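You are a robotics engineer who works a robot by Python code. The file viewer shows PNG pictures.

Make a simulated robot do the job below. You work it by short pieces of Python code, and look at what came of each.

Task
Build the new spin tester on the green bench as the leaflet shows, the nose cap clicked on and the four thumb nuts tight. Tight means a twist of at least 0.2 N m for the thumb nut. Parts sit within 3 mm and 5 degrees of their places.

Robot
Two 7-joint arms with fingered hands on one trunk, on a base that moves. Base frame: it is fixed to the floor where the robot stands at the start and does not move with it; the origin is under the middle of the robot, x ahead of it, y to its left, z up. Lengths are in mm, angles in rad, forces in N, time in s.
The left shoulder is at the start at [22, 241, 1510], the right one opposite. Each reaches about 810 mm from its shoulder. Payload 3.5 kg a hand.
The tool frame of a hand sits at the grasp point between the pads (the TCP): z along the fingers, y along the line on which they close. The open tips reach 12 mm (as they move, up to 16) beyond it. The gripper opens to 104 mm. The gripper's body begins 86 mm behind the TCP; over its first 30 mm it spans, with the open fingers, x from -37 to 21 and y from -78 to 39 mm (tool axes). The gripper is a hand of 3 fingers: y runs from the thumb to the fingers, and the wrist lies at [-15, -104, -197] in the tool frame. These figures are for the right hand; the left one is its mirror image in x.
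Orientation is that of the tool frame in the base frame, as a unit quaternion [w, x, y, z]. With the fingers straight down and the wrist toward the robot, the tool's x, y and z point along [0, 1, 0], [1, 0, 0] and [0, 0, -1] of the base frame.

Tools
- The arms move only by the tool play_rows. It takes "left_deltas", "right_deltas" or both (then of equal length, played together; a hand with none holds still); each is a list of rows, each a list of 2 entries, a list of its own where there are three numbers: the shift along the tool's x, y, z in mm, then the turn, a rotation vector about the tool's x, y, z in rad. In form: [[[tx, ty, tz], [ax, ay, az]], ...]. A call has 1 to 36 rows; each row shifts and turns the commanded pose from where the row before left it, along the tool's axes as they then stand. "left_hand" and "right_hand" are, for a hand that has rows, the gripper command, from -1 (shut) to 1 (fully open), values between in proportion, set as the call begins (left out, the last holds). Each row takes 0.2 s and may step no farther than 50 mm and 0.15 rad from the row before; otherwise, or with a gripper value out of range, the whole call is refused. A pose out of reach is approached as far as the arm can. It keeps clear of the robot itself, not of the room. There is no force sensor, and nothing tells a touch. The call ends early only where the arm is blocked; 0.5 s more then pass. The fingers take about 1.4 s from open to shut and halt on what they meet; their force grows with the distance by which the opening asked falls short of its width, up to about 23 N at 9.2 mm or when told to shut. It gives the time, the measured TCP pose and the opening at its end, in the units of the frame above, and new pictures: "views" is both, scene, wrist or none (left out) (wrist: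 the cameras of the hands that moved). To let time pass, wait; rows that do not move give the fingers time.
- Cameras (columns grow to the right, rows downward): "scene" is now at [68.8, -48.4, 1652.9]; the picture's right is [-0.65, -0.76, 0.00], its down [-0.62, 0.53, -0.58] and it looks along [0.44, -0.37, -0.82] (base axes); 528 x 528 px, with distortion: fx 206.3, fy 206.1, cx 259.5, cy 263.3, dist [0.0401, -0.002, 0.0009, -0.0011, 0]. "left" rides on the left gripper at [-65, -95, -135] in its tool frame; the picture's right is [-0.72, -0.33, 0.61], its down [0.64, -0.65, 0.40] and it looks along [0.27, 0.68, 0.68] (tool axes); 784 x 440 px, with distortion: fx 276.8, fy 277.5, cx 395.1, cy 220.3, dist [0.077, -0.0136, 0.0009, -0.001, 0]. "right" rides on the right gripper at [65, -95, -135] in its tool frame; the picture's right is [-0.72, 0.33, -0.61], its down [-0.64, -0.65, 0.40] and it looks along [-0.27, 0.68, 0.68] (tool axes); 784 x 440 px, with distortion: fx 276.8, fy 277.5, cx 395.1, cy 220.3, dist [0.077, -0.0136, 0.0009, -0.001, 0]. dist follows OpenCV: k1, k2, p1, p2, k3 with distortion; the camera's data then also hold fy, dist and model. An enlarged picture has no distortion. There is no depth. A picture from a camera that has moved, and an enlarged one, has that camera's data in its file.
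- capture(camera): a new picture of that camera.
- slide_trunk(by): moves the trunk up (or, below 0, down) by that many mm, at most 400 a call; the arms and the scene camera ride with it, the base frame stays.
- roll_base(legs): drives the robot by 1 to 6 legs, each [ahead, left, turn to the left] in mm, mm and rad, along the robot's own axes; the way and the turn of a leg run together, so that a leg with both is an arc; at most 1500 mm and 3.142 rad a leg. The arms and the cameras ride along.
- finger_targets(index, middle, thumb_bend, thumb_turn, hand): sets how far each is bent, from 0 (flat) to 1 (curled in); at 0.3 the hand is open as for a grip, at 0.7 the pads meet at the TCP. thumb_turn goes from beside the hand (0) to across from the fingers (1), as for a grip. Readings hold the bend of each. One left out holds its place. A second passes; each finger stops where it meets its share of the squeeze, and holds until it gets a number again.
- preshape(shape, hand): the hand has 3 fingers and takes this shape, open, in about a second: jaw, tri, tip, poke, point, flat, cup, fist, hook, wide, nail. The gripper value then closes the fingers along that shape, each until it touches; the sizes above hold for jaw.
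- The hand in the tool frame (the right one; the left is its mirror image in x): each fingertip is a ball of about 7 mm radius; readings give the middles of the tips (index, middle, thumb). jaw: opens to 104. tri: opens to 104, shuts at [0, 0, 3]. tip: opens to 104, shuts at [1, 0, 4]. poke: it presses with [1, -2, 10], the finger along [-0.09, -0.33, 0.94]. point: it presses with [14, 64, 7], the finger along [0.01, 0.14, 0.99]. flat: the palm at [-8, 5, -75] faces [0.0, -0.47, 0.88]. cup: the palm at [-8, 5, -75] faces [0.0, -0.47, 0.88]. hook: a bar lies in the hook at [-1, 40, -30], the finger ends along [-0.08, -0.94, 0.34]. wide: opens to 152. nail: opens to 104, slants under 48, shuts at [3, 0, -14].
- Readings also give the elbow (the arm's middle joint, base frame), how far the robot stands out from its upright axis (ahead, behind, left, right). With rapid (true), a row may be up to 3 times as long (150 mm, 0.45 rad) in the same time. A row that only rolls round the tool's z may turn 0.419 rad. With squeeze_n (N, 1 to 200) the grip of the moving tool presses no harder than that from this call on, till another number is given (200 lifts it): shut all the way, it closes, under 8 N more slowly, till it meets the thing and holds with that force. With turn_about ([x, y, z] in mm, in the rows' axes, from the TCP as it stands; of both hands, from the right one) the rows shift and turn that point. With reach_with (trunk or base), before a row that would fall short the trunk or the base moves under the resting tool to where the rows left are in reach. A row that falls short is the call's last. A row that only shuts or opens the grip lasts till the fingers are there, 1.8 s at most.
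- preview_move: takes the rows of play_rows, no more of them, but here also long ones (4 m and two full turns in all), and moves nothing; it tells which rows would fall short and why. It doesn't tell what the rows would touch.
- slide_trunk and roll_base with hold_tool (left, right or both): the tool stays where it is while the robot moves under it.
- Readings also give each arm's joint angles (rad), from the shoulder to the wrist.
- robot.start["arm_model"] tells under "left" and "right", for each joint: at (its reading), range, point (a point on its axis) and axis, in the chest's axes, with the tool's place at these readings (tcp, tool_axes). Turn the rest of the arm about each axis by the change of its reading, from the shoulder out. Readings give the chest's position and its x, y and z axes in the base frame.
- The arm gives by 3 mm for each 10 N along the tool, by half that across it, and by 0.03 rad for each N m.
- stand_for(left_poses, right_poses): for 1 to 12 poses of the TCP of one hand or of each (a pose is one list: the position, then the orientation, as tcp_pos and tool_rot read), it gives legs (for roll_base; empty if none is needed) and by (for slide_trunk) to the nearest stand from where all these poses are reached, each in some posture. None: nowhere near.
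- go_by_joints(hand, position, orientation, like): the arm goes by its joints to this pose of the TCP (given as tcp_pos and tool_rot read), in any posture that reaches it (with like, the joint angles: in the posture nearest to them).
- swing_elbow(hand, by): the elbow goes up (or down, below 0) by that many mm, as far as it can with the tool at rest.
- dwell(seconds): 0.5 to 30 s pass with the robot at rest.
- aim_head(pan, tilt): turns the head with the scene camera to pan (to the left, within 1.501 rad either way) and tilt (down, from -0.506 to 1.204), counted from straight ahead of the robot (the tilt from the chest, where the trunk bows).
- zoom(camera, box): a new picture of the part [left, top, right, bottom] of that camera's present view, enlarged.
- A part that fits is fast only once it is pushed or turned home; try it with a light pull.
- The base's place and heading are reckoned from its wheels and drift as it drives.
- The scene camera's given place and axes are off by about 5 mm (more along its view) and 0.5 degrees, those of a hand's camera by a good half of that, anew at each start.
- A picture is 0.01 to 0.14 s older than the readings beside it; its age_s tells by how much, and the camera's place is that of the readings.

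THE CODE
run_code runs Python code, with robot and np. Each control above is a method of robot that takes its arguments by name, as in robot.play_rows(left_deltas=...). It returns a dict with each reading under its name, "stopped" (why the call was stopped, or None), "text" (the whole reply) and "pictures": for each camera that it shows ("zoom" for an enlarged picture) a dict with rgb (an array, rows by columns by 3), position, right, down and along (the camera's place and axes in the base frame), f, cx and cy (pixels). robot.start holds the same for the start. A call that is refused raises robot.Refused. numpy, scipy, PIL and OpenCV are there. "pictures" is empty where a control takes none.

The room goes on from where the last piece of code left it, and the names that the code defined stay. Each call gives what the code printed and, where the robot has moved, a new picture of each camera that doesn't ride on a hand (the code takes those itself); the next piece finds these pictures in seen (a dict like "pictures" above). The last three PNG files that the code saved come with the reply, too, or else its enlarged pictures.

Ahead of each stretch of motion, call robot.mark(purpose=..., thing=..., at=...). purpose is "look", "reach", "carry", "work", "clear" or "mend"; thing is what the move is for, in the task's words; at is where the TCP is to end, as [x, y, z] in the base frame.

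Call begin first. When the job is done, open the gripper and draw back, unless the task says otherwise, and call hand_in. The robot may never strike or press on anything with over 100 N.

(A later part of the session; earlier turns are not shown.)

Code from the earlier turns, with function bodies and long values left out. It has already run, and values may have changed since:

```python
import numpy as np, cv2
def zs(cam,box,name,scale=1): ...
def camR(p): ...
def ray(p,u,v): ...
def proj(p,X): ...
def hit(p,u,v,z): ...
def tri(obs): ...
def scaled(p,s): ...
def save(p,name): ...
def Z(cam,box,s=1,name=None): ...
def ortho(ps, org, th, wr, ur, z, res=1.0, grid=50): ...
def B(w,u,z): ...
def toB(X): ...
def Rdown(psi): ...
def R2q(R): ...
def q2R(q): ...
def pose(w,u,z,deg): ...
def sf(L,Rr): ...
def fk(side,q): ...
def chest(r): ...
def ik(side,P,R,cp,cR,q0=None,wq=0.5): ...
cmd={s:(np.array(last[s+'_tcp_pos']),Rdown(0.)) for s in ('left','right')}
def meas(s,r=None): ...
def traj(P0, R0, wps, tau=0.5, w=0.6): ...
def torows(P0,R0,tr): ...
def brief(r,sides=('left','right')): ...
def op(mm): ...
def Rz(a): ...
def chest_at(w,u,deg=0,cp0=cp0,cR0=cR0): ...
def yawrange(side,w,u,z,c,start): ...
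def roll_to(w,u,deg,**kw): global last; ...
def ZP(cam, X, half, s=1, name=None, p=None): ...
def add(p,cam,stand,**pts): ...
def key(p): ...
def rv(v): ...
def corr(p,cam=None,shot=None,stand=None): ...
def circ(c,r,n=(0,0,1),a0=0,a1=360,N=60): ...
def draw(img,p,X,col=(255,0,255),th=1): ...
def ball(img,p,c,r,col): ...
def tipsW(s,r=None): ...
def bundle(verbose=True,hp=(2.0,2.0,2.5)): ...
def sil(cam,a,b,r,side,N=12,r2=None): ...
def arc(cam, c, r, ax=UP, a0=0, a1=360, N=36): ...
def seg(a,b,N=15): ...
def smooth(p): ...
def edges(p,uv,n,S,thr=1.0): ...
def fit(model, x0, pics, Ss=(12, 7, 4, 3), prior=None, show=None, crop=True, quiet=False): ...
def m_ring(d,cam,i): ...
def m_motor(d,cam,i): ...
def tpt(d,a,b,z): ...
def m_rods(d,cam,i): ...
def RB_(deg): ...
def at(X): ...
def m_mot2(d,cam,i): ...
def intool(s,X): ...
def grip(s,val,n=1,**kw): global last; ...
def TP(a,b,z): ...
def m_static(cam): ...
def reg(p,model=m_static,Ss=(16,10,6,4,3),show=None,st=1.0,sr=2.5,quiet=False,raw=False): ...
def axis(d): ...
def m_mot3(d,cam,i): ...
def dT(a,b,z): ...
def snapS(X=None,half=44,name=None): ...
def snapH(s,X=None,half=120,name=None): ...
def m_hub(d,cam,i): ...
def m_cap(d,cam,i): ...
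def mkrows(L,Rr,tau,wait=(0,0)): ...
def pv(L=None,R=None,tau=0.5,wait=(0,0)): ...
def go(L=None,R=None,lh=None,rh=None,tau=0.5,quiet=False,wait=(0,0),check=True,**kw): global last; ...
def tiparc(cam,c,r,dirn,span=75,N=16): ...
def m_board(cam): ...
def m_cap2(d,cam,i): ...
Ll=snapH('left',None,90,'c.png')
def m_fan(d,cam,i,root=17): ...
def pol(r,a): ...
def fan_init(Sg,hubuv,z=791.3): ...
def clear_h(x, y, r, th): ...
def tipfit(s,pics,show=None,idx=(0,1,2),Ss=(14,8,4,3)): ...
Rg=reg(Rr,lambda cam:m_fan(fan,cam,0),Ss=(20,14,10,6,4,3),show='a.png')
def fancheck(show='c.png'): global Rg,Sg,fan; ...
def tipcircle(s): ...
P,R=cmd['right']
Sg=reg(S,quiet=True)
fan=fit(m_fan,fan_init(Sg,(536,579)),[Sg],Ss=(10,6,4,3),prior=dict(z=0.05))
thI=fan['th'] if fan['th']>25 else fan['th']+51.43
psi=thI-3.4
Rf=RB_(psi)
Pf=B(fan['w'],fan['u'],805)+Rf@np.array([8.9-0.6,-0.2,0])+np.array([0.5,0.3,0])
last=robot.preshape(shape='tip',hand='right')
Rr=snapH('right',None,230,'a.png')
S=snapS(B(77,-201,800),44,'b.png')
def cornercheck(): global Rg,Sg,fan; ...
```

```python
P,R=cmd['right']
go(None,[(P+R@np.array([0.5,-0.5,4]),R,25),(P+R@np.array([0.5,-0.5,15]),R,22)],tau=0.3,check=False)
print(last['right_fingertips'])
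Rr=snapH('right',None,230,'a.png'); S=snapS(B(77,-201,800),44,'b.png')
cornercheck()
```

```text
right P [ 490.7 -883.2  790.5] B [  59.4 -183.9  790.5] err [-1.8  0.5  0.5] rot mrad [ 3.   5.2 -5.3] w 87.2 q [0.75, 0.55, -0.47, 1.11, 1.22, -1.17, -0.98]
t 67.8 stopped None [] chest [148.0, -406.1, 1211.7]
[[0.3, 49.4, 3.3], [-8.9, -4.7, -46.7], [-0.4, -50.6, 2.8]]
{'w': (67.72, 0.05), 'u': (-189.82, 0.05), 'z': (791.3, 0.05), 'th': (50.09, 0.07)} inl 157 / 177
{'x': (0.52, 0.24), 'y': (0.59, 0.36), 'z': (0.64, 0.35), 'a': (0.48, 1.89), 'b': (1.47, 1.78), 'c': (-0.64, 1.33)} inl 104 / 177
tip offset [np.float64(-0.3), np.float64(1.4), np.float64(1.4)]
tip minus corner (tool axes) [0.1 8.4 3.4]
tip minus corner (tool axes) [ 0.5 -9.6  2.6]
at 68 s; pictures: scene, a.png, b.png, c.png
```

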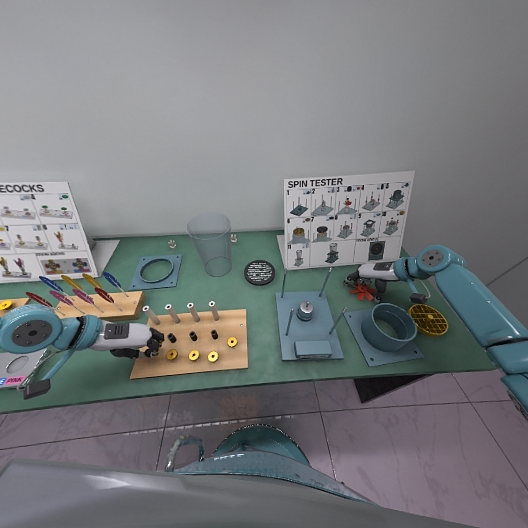

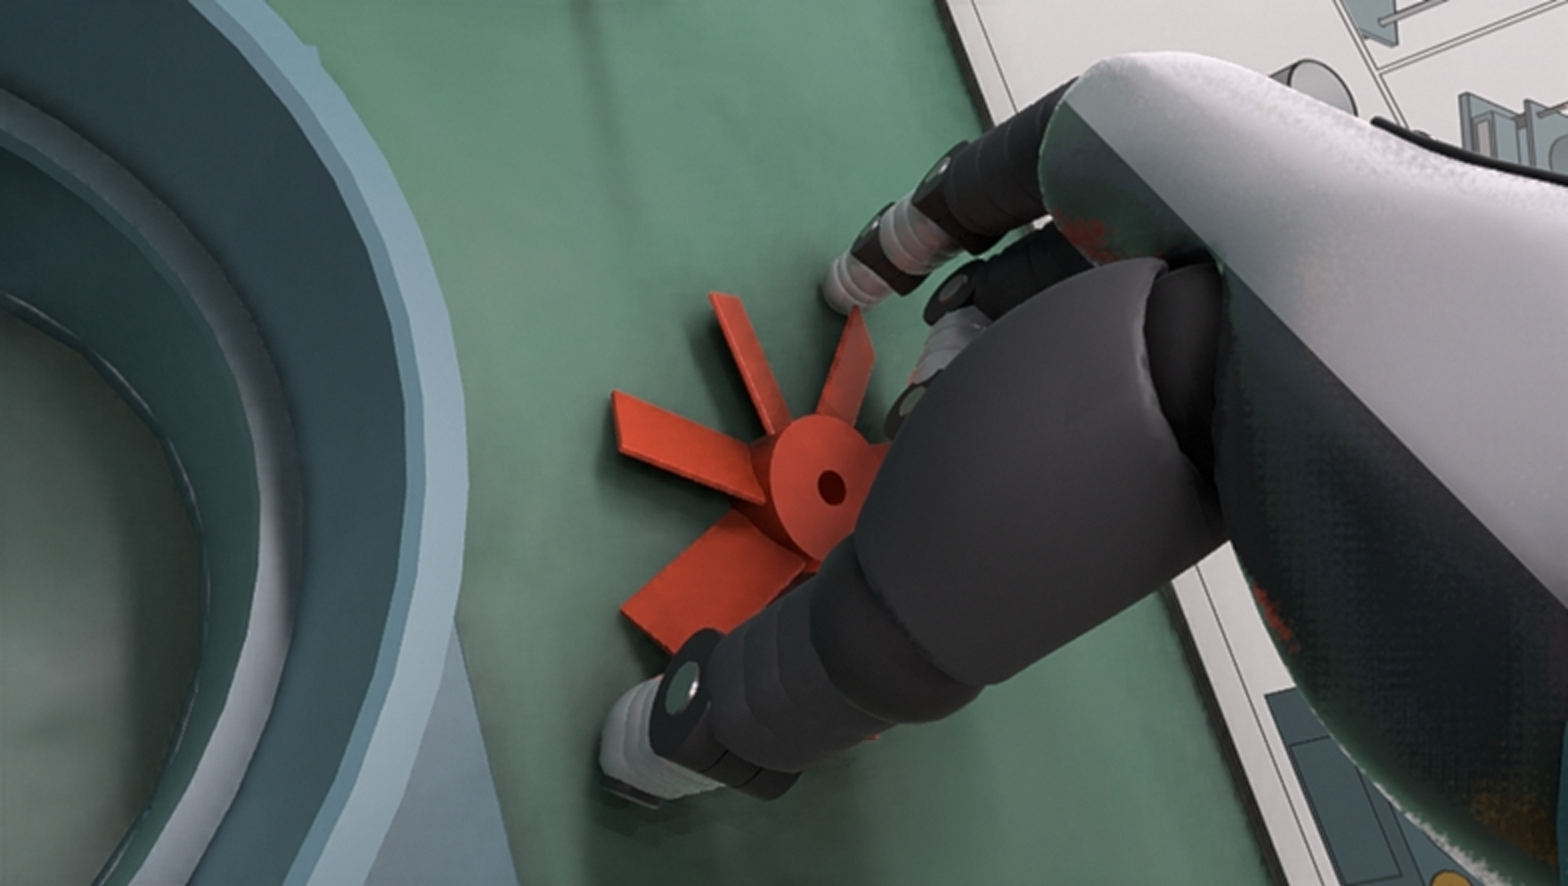

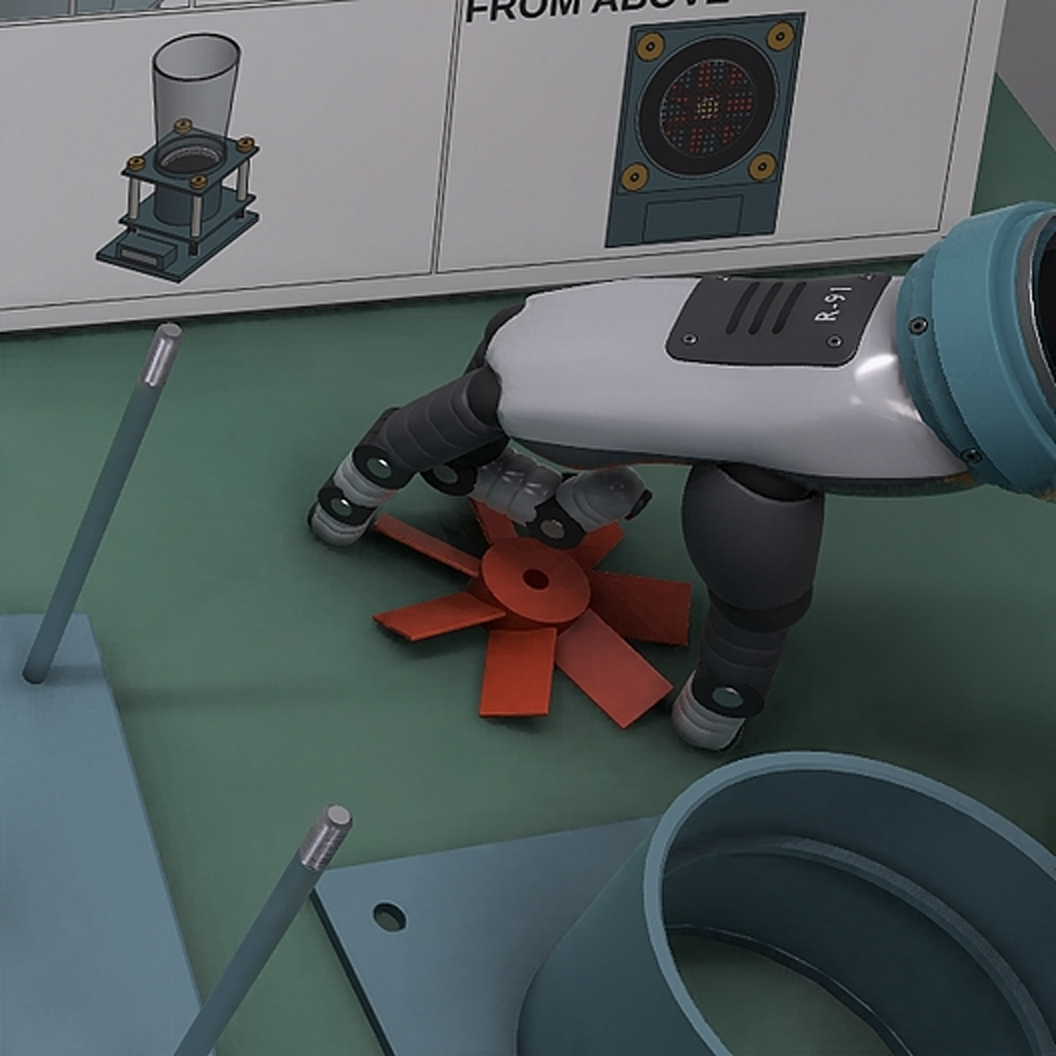

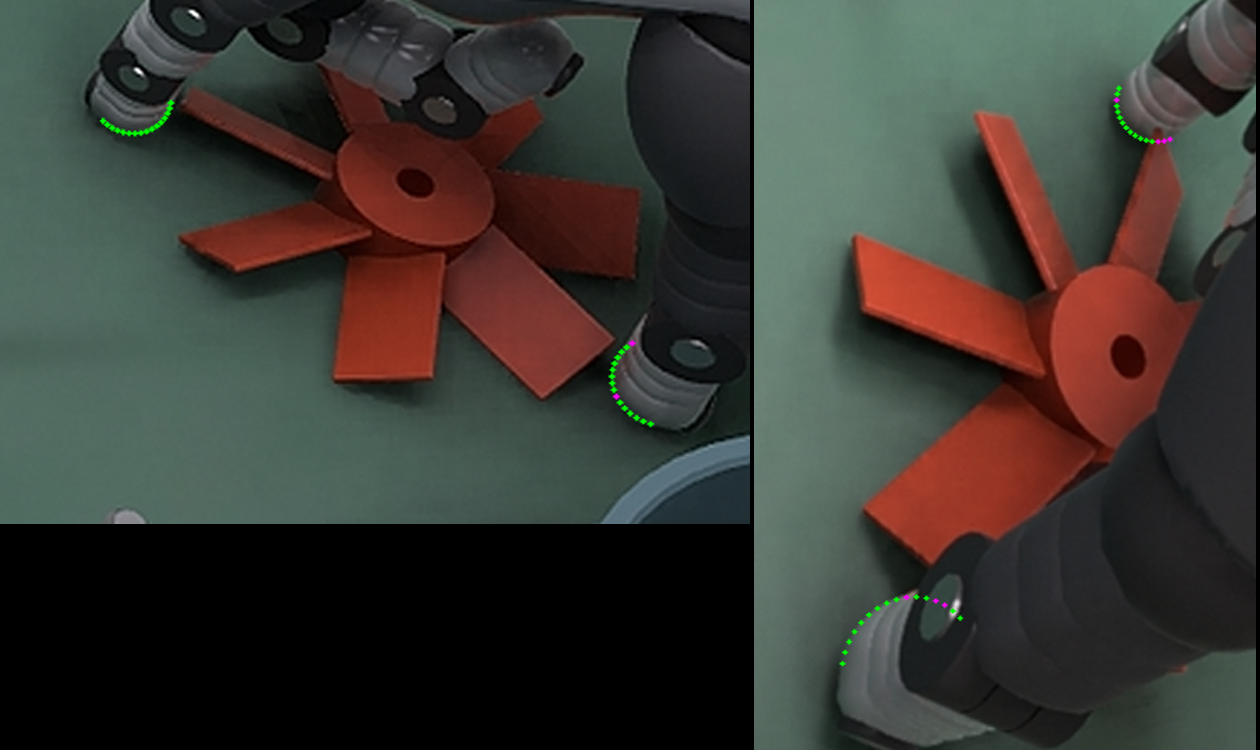

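```python
grip('right',-1,n=6,squeeze_n=8)
Rr=snapH('right',None,230,'a.png'); S=snapS(B(77,-201,800),44,'b.png')
```

```text
right width 31.1 tips [[1.6, 18.8, 3.1], [-9.0, -2.4, -57.2], [-0.6, -23.6, 3.1]] bend [0.61, 0.99, 0.57, 1.0] t 70.0 None
at 70 s; pictures: scene, a.png, b.png
```

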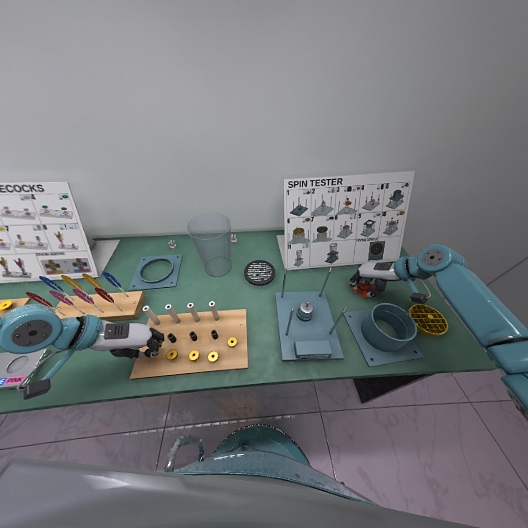

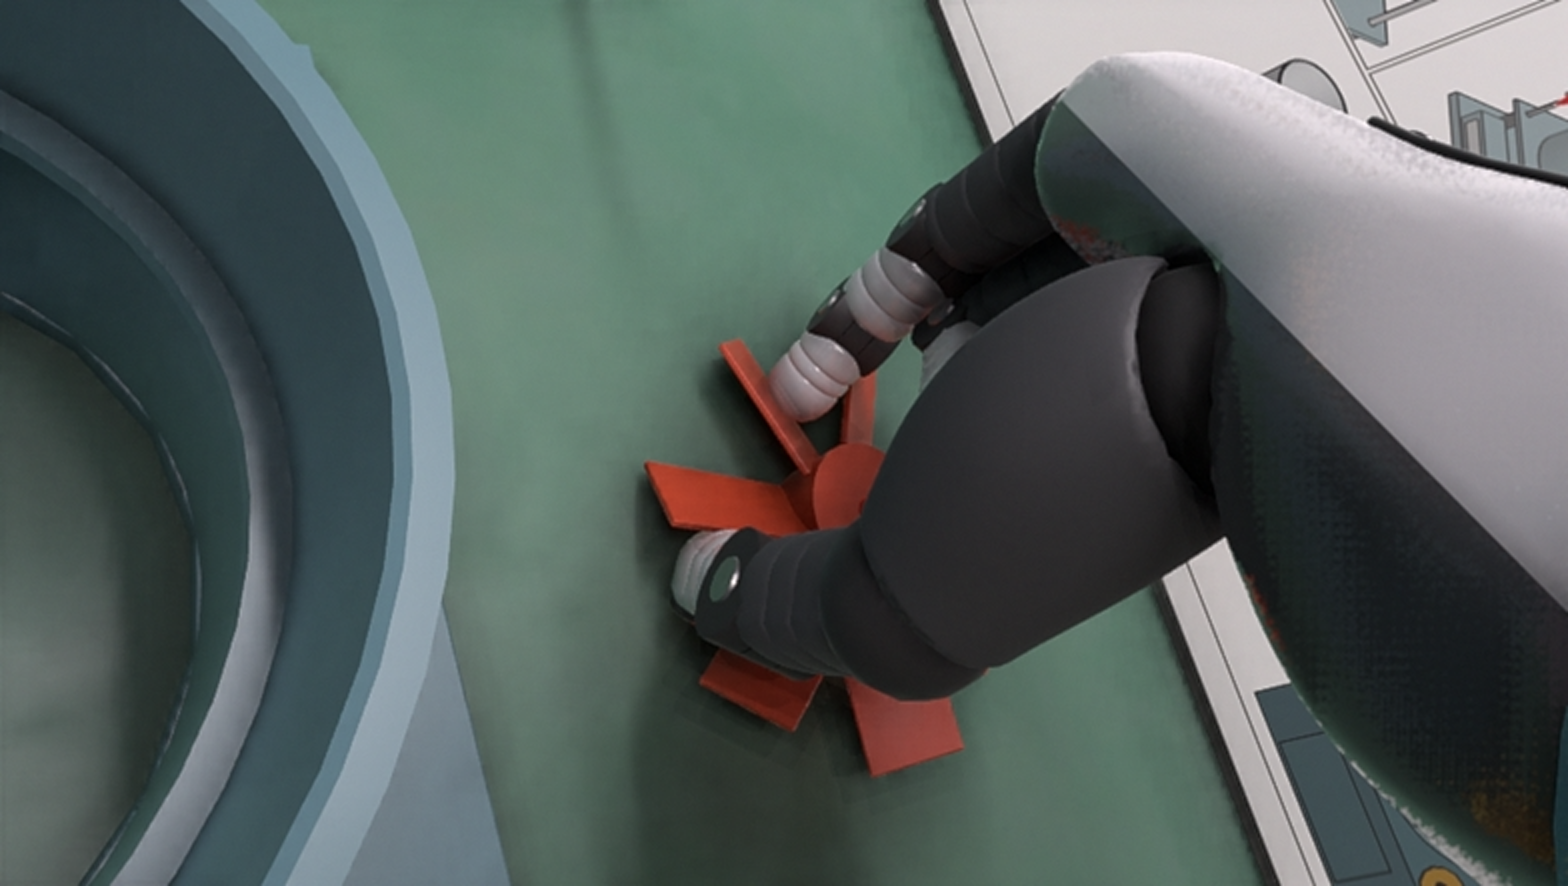

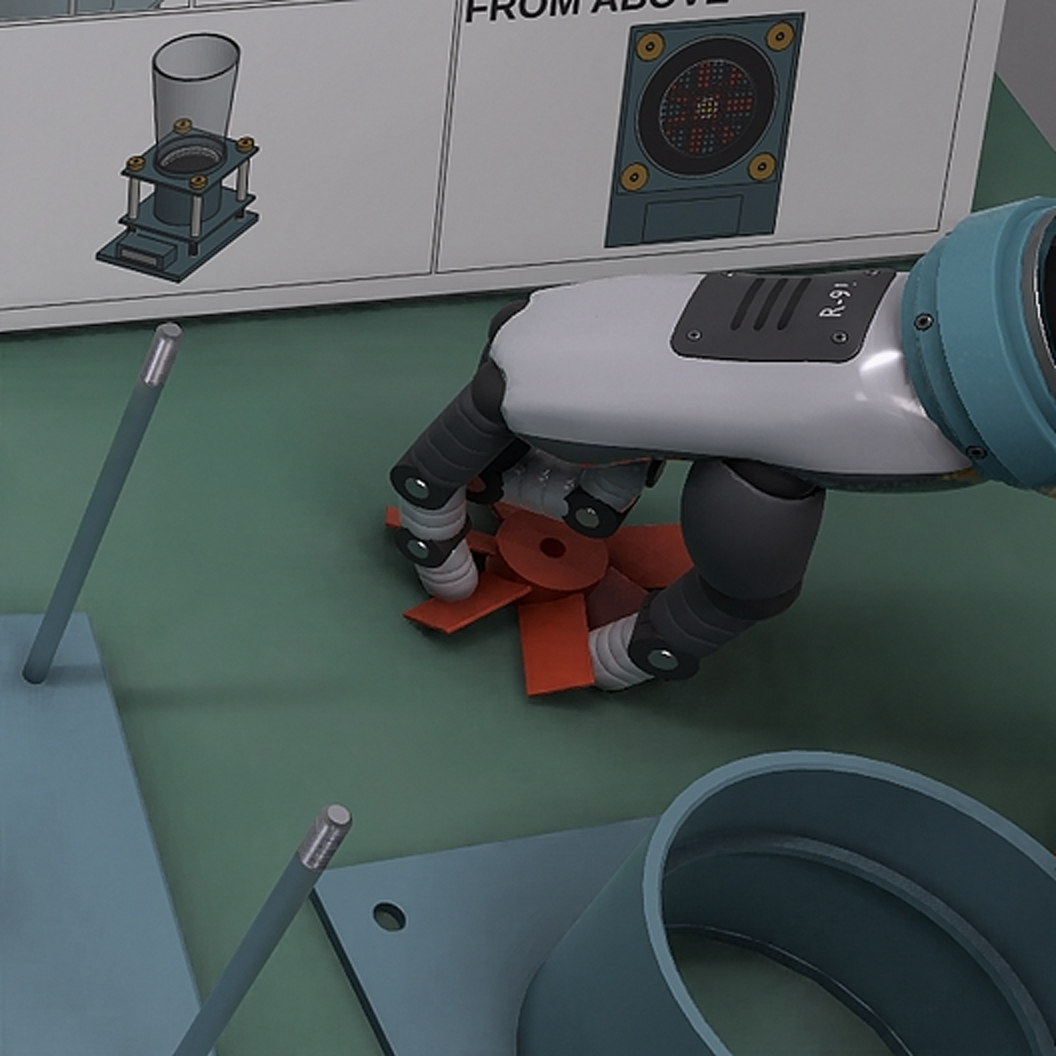

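```python
last=robot.dwell(seconds=0.5); print(last['right_fingertips'],last['right_width']); brief(last)
Rr=snapH('right',None,160,'a.png'); S=snapS(B(77,-201,800),30,'b.png')
```

```text
[[0.9, 18.4, 3.2], [-9.2, -3.0, -58.3], [0.3, -23.2, 3.5]] 28.2
left P [ 514.3 -250.1  819.2] B [-94.6 430.6 819.2] err [ 1.7 -0.1 -0.8] rot mrad [ 2.  -2.  -3.1] w 8.3 q [0.25, 1.52, -0.85, 2.15, 1.6, -0.46, -0.79]
right P [ 492.6 -884.1  791.9] B [  61.4 -184.3  791.9] err [ 0.1 -0.4  1.9] rot mrad [ 3.7  2.5 -7.1] w 28.2 q [0.75, 0.55, -0.47, 1.11, 1.22, -1.17, -0.98]
t 70.5 stopped None [] chest [147.8, -406.0, 1211.7]
at 70 s; pictures: scene, a.png, b.png
```

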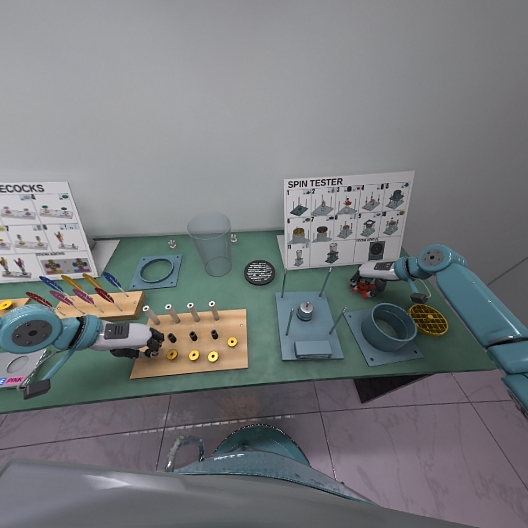

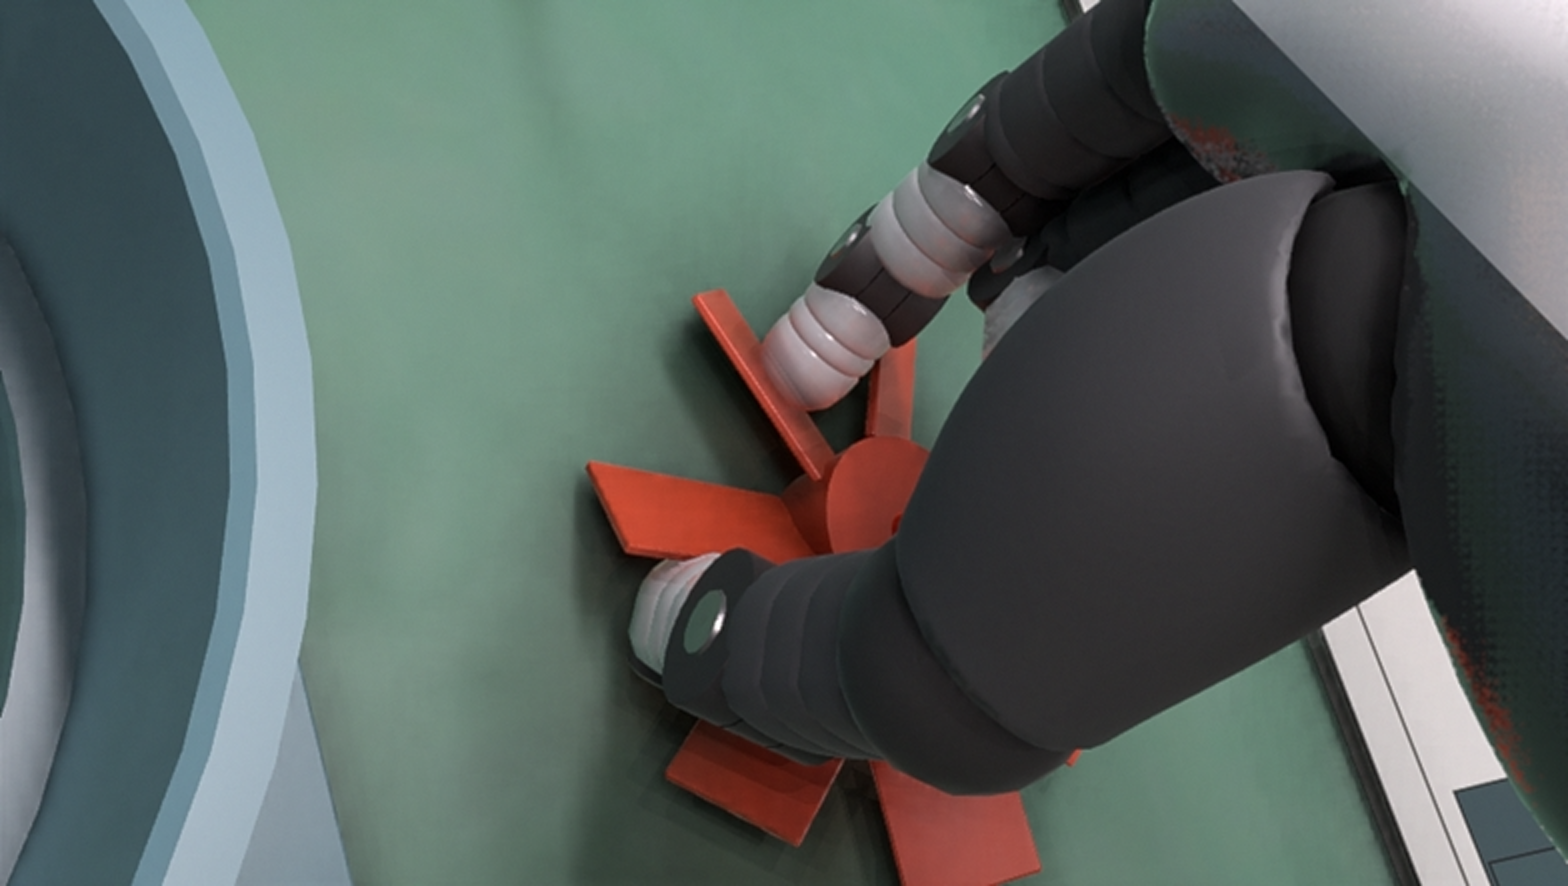

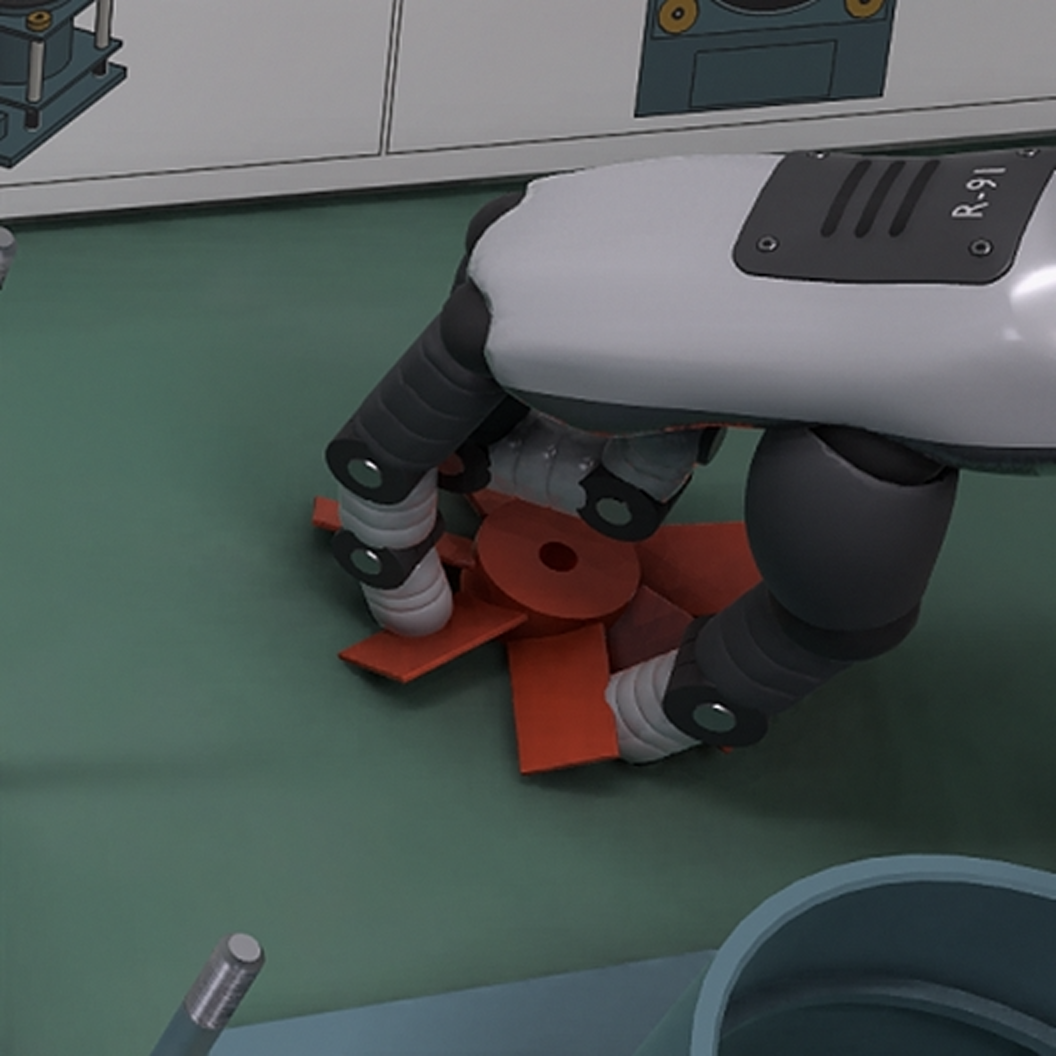

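```python
Lold=Ll; Ll=snapH('left',None,90)
def m_cap3(d,cam,i):
    P0,R0=d_pose; ax=R0@np.array([d['tx']/1000,d['ty']/1000,-1]); ax/=np.linalg.norm(ax); P=lambda h:P0+R0@np.array([d['x'],d['y'],d['z']])+ax*h
    return [sil(cam,P(0.5),P(9),8.8,s,8) for s in (-1,1)]+[arc(cam,P(0),8.8,ax,-80,80,16),arc(cam,P(13.4),8.0,ax,110,250,16),arc(cam,P(10.2),8.8,ax,-80,80,16)]
a=Lold['rgb'][250:650,550:1050]; b=Ll['rgb'][250:650,550:1050]
save(cv2.resize((255*(np.hstack([a,b])/255.)**0.55).astype(np.uint8),None,fx=1.5,fy=1.5),'a.png')
print(Lold['cx'],Ll['cx'],Lold['cy'],Ll['cy'],last['left_fingertips'])
```

```text
707.3 707.3 -33.7 -33.7 [[-6.5, 9.7, 4.3], [11.6, 10.3, 4.0], [-0.4, -13.7, 3.0]]
at 70 s; pictures: a.png
```

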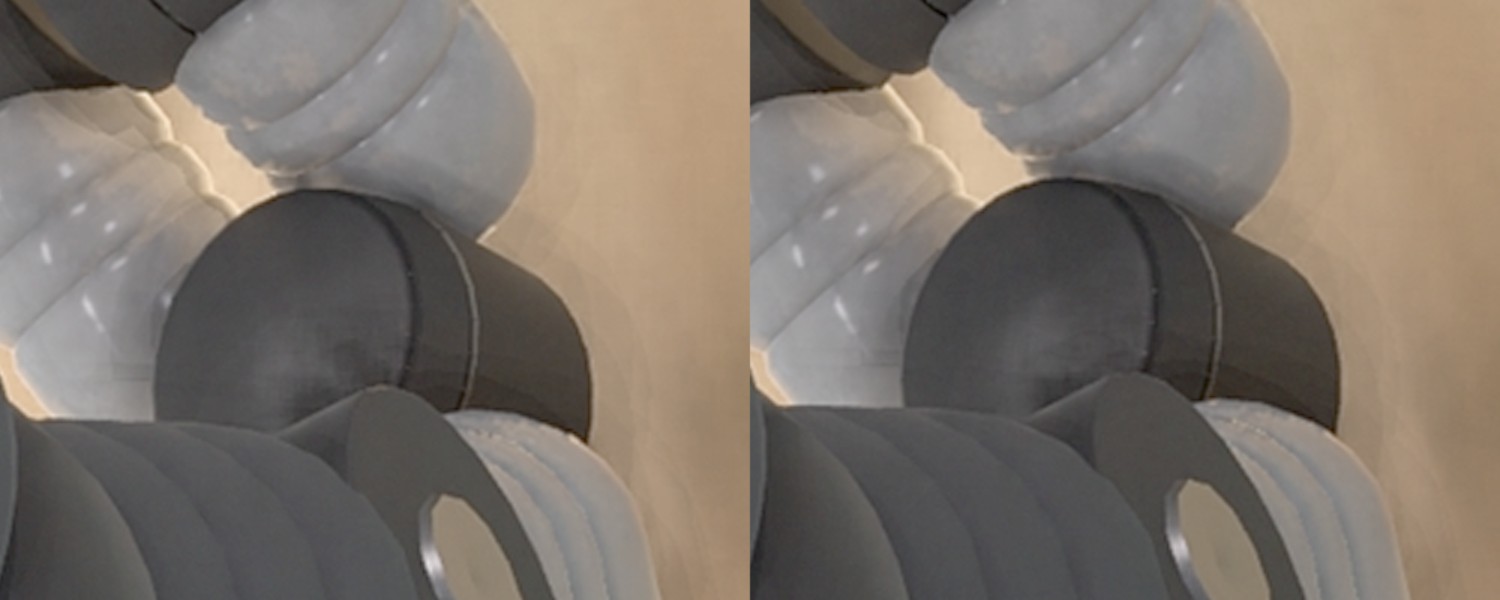

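```python
robot.mark(purpose='mend',thing='fan',at=at(B(75,-198,808)))
P,R=cmd['right']
go(None,[(P+[0,0,20],R,35)],rh=op(37),tau=0.3,wait=(0,2),check=False,squeeze_n=20)
S=snapS(B(77,-201,800),44,'b.png'); Sg=reg(S,quiet=True)
im=Sg['rgb'].astype(int); 
```

```text
right P [ 491.4 -884.2  810.3] B [  60.3 -184.7  810.3] err [-1.1 -0.5  0.3] rot mrad [ 3.   5.2 -7.1] w 36.7 q [0.76, 0.57, -0.47, 1.17, 1.22, -1.2, -0.93]
t 72.8 stopped None [] chest [148.0, -406.1, 1211.7]
at 73 s; pictures: scene, b.png
```

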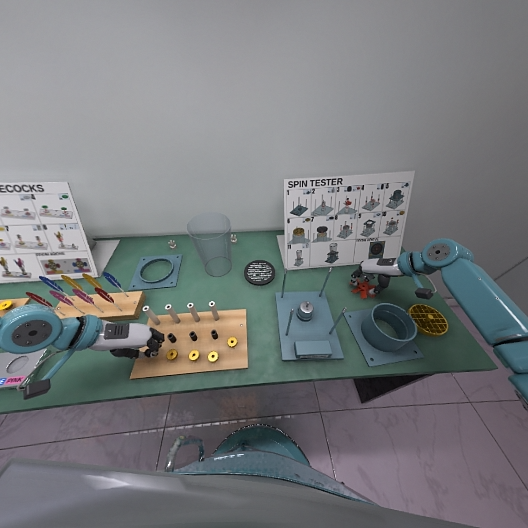

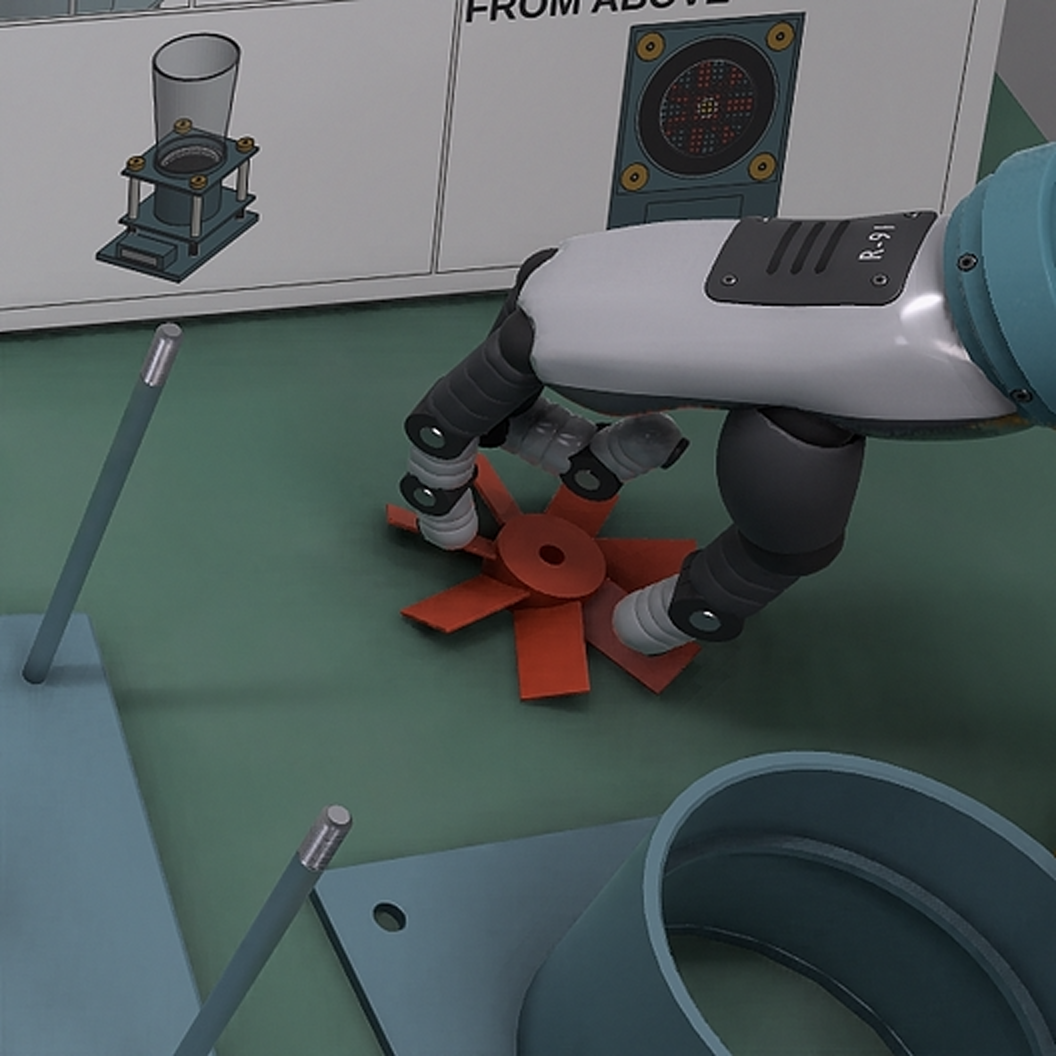

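```python
fan=fit(m_fan,fan_init(Sg,(551,554)),[Sg],Ss=(10,6,4,3),prior=dict(z=0.05))
res=[]
for cx in np.arange(-4,0.1,0.5):
    for th in np.arange(-25,-8,1.):
        h=[clear_h(5.9-cx,np.sqrt(19.4**2-(5.9-cx)**2),5.6,th),clear_h(-10.9-cx,np.sqrt(19.4**2-(10.9+cx)**2),5.6,th),clear_h(-cx,-np.sqrt(20.2**2-cx**2),6.4,th)]
        res.append((round(float(max(h[0],h[1],h[2]-1.3)),2),float(cx),float(th),np.round(h,1).tolist()))
print(sorted(res)[:5])
psi=fan['th']+18.5; psi+=51.43*np.round((35-psi)/51.43); print(psi)
Rf=RB_(psi); Pf=B(fan['w'],fan['u'],806)-Rf@np.array([-1.5+0.2,1.0,0])+np.array([1.0,0.3,0])
last=robot.preshape(shape='jaw',hand='right')
go(None,[(Pf+[0,0,3],Rf,30),(Pf,Rf,25)],rh=op(27),tau=0.3,wait=(0,2))
print(last['right_fingertips'])
Rr=snapH('right',None,130,'a.png'); S=snapS(B(77,-201,800),44,'b.png')
fancheck()
```

```text
{'w': (75.17, 0.05), 'u': (-197.37, 0.05), 'z': (791.3, 0.05), 'th': (7.48, 0.07)} inl 151 / 177
[(-1.35, -1.0, -21.0, [-1.4, -1.4, -0.1]), (-1.25, -1.5, -20.0, [-1.3, -1.3, 0.0]), (-1.15, -1.0, -22.0, [-1.2, -1.2, 0.1]), (-1.05, -1.5, -21.0, [-1.1, -1.1, -0.4]), (-0.95, -1.0, -23.0, [-1.0, -1.0, 0.3])]
25.978832532625837
8 rows: ['every row is in reach']
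right P [ 501.  -899.2  806.9] B [  73.7 -196.4  806.9] err [-0.9 -0.1  0.9] rot mrad [ 4.3 -1.   0.6] w 28.0 q [0.69, 0.57, -0.44, 1.27, 1.0, -1.07, -0.51]
t 77.6 stopped None [] chest [148.0, -406.1, 1211.7]
[[6.8, 20.7, 4.1], [-11.2, 21.3, 4.1], [-0.1, -22.2, 2.7]]
{'w': (75.16, 0.05), 'u': (-197.39, 0.05), 'z': (791.29, 0.05), 'th': (7.43, 0.07)} inl 149 / 177
{'x': (0.3, 0.21), 'y': (1.2, 0.26), 'z': (0.88, 0.23), 'a': (1.31, 1.43), 'b': (0.04, 1.3), 'c': (-1.6, 0.71)} inl 118 / 177
tip offset [np.float64(-0.0), np.float64(0.9), np.float64(1.7)]
[[  7.6  20.7  -9.9]
 [ -9.5  21.   -9.8]
 [  2.  -21.7 -11.2]] radii [22.1 23.  21.8] rel blade angle -18.54502344652066
at 78 s; pictures: scene, a.png, b.png, c.png
```

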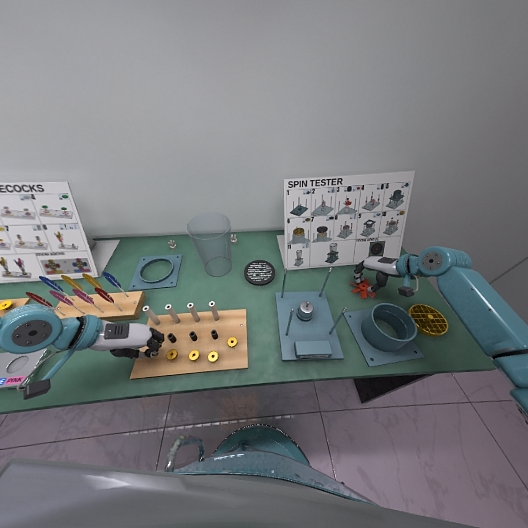

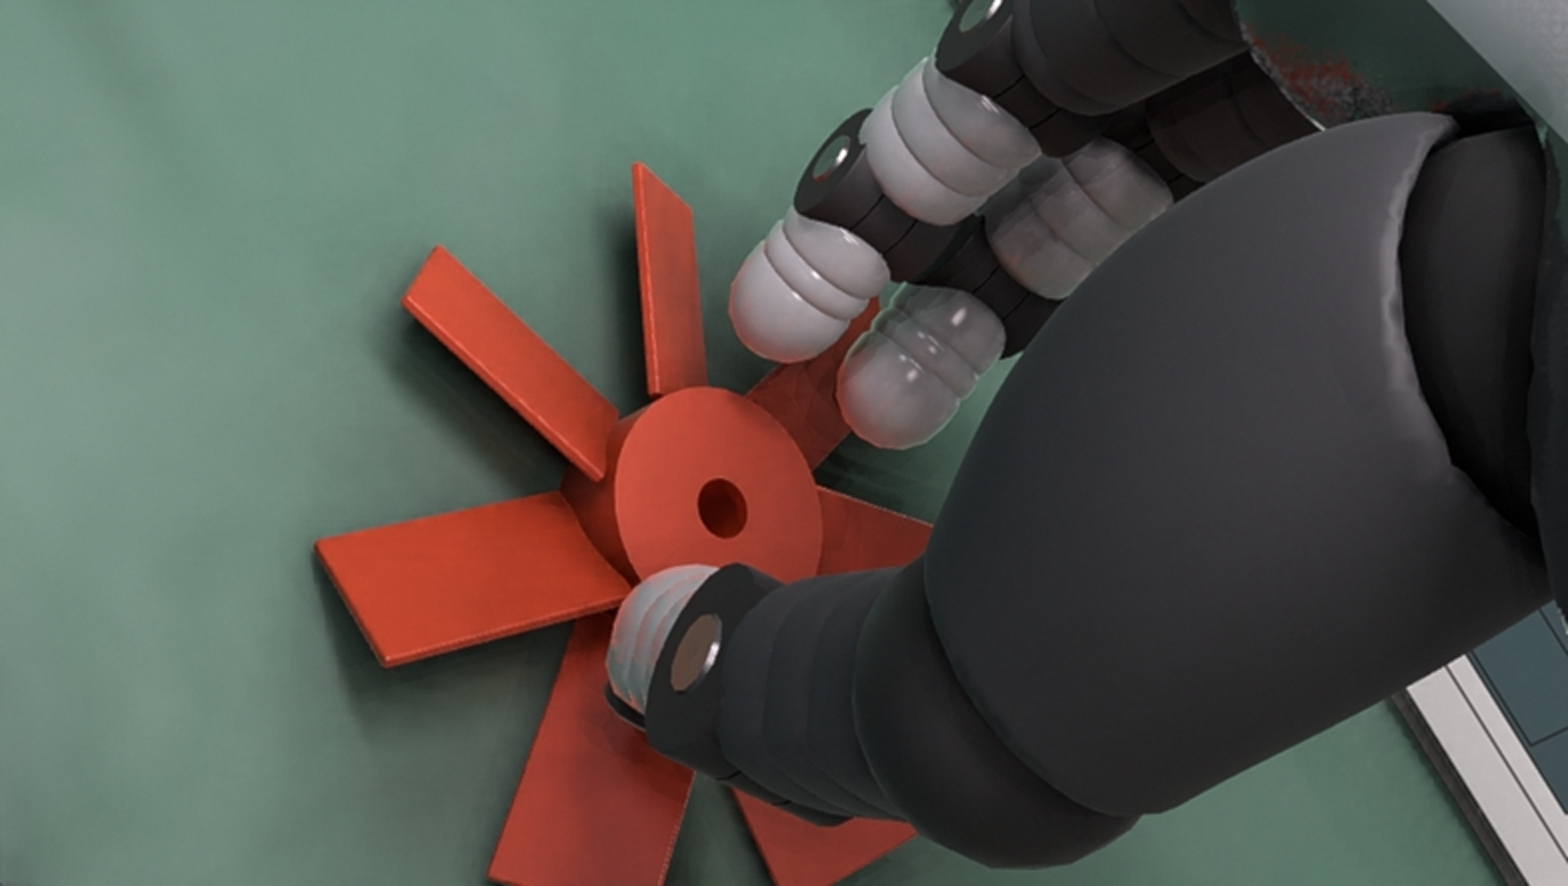

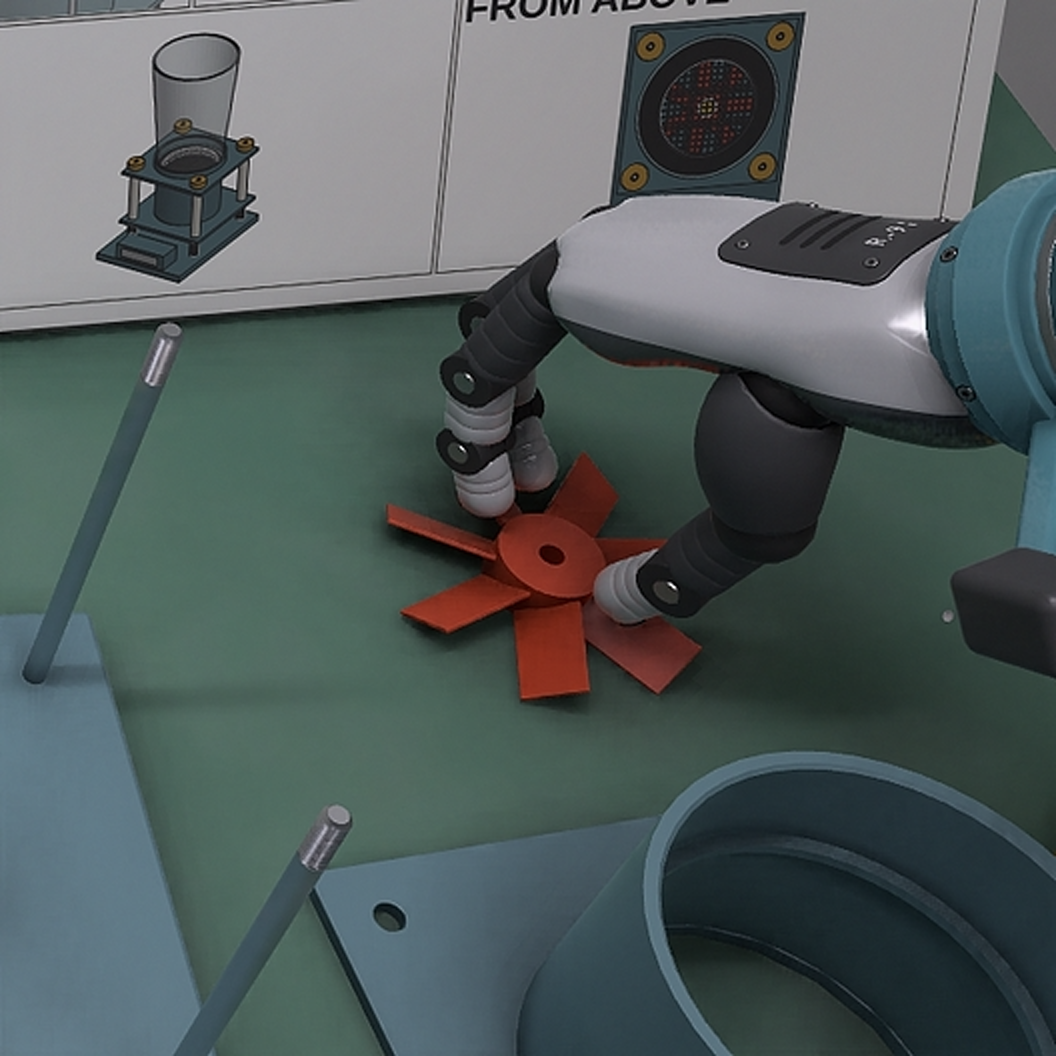

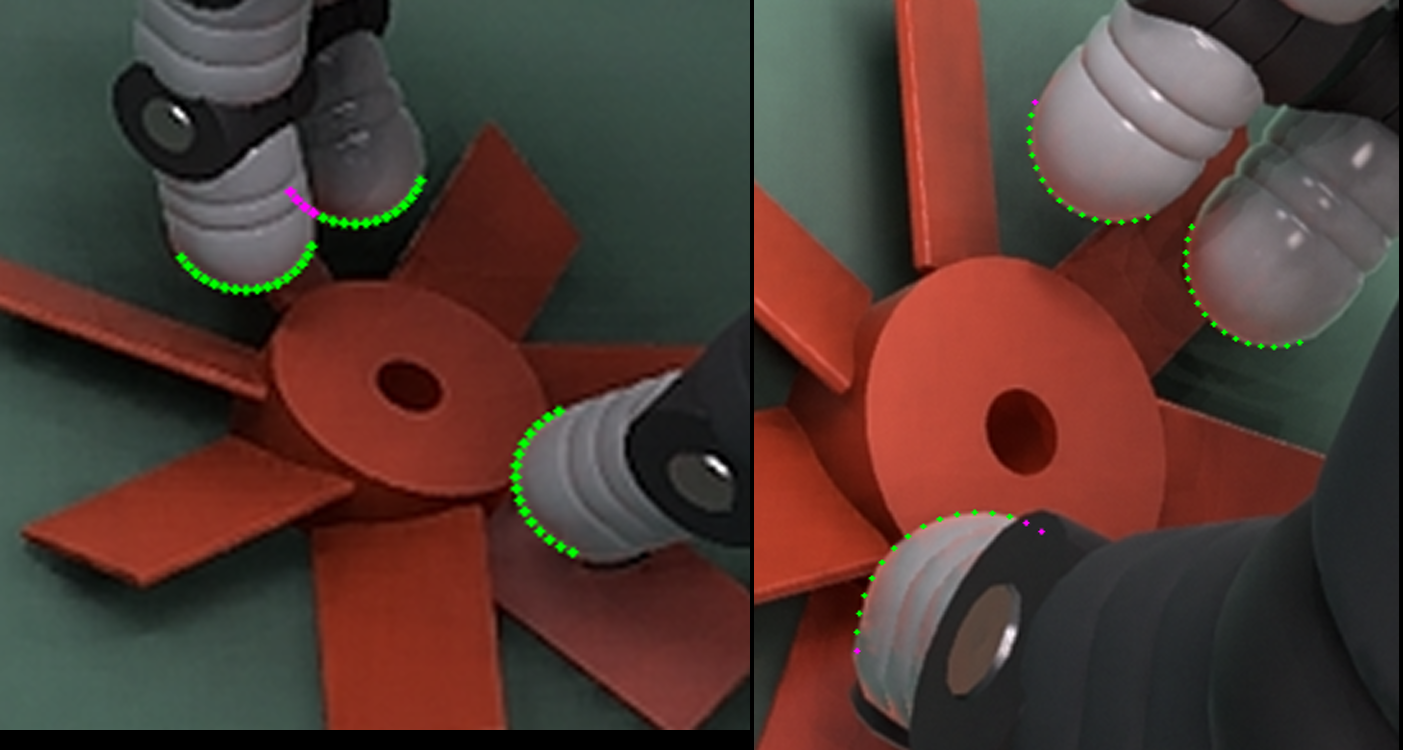

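```python
P,R=cmd['right']
go(None,[(P+R@np.array([-0.4,-0.9,3]),R,20),(P+R@np.array([-0.4,-0.9,16.0]),R,16)],tau=0.3,check=False)
print(last['right_fingertips'])
Rr=snapH('right',None,130,'a.png'); S=snapS(B(77,-201,800),44,'b.png')
fancheck()
```

```text
right P [ 501.2 -898.8  797.3] B [  73.8 -196.   797.3] err [0.1 0.8 7.3] rot mrad [ 1.8 -4.1 -2.3] w 28.5 q [0.69, 0.56, -0.44, 1.24, 1.0, -1.04, -0.54]
t 79.3 stopped None [] chest [147.6, -405.0, 1214.0]
[[6.1, 20.1, 3.7], [-11.4, 20.0, 3.3], [-0.1, -22.2, 2.7]]
{'w': (75.75, 0.05), 'u': (-197.06, 0.05), 'z': (791.29, 0.05), 'th': (12.35, 0.07)} inl 151 / 177
{'x': (-0.3, 0.2), 'y': (1.01, 0.26), 'z': (1.27, 0.26), 'a': (-0.53, 1.46), 'b': (0.7, 1.36), 'c': (-2.9, 0.8)} inl 99 / 177
tip offset [np.float64(0.0), np.float64(0.8), np.float64(1.6)]
[[  7.6  20.2  -0.5]
 [ -9.5  19.4  -1.1]
 [  2.  -23.   -2. ]] radii [21.5 21.6 23.1] rel blade angle -13.626546654662969
at 79 s; pictures: scene, a.png, b.png, c.png
```

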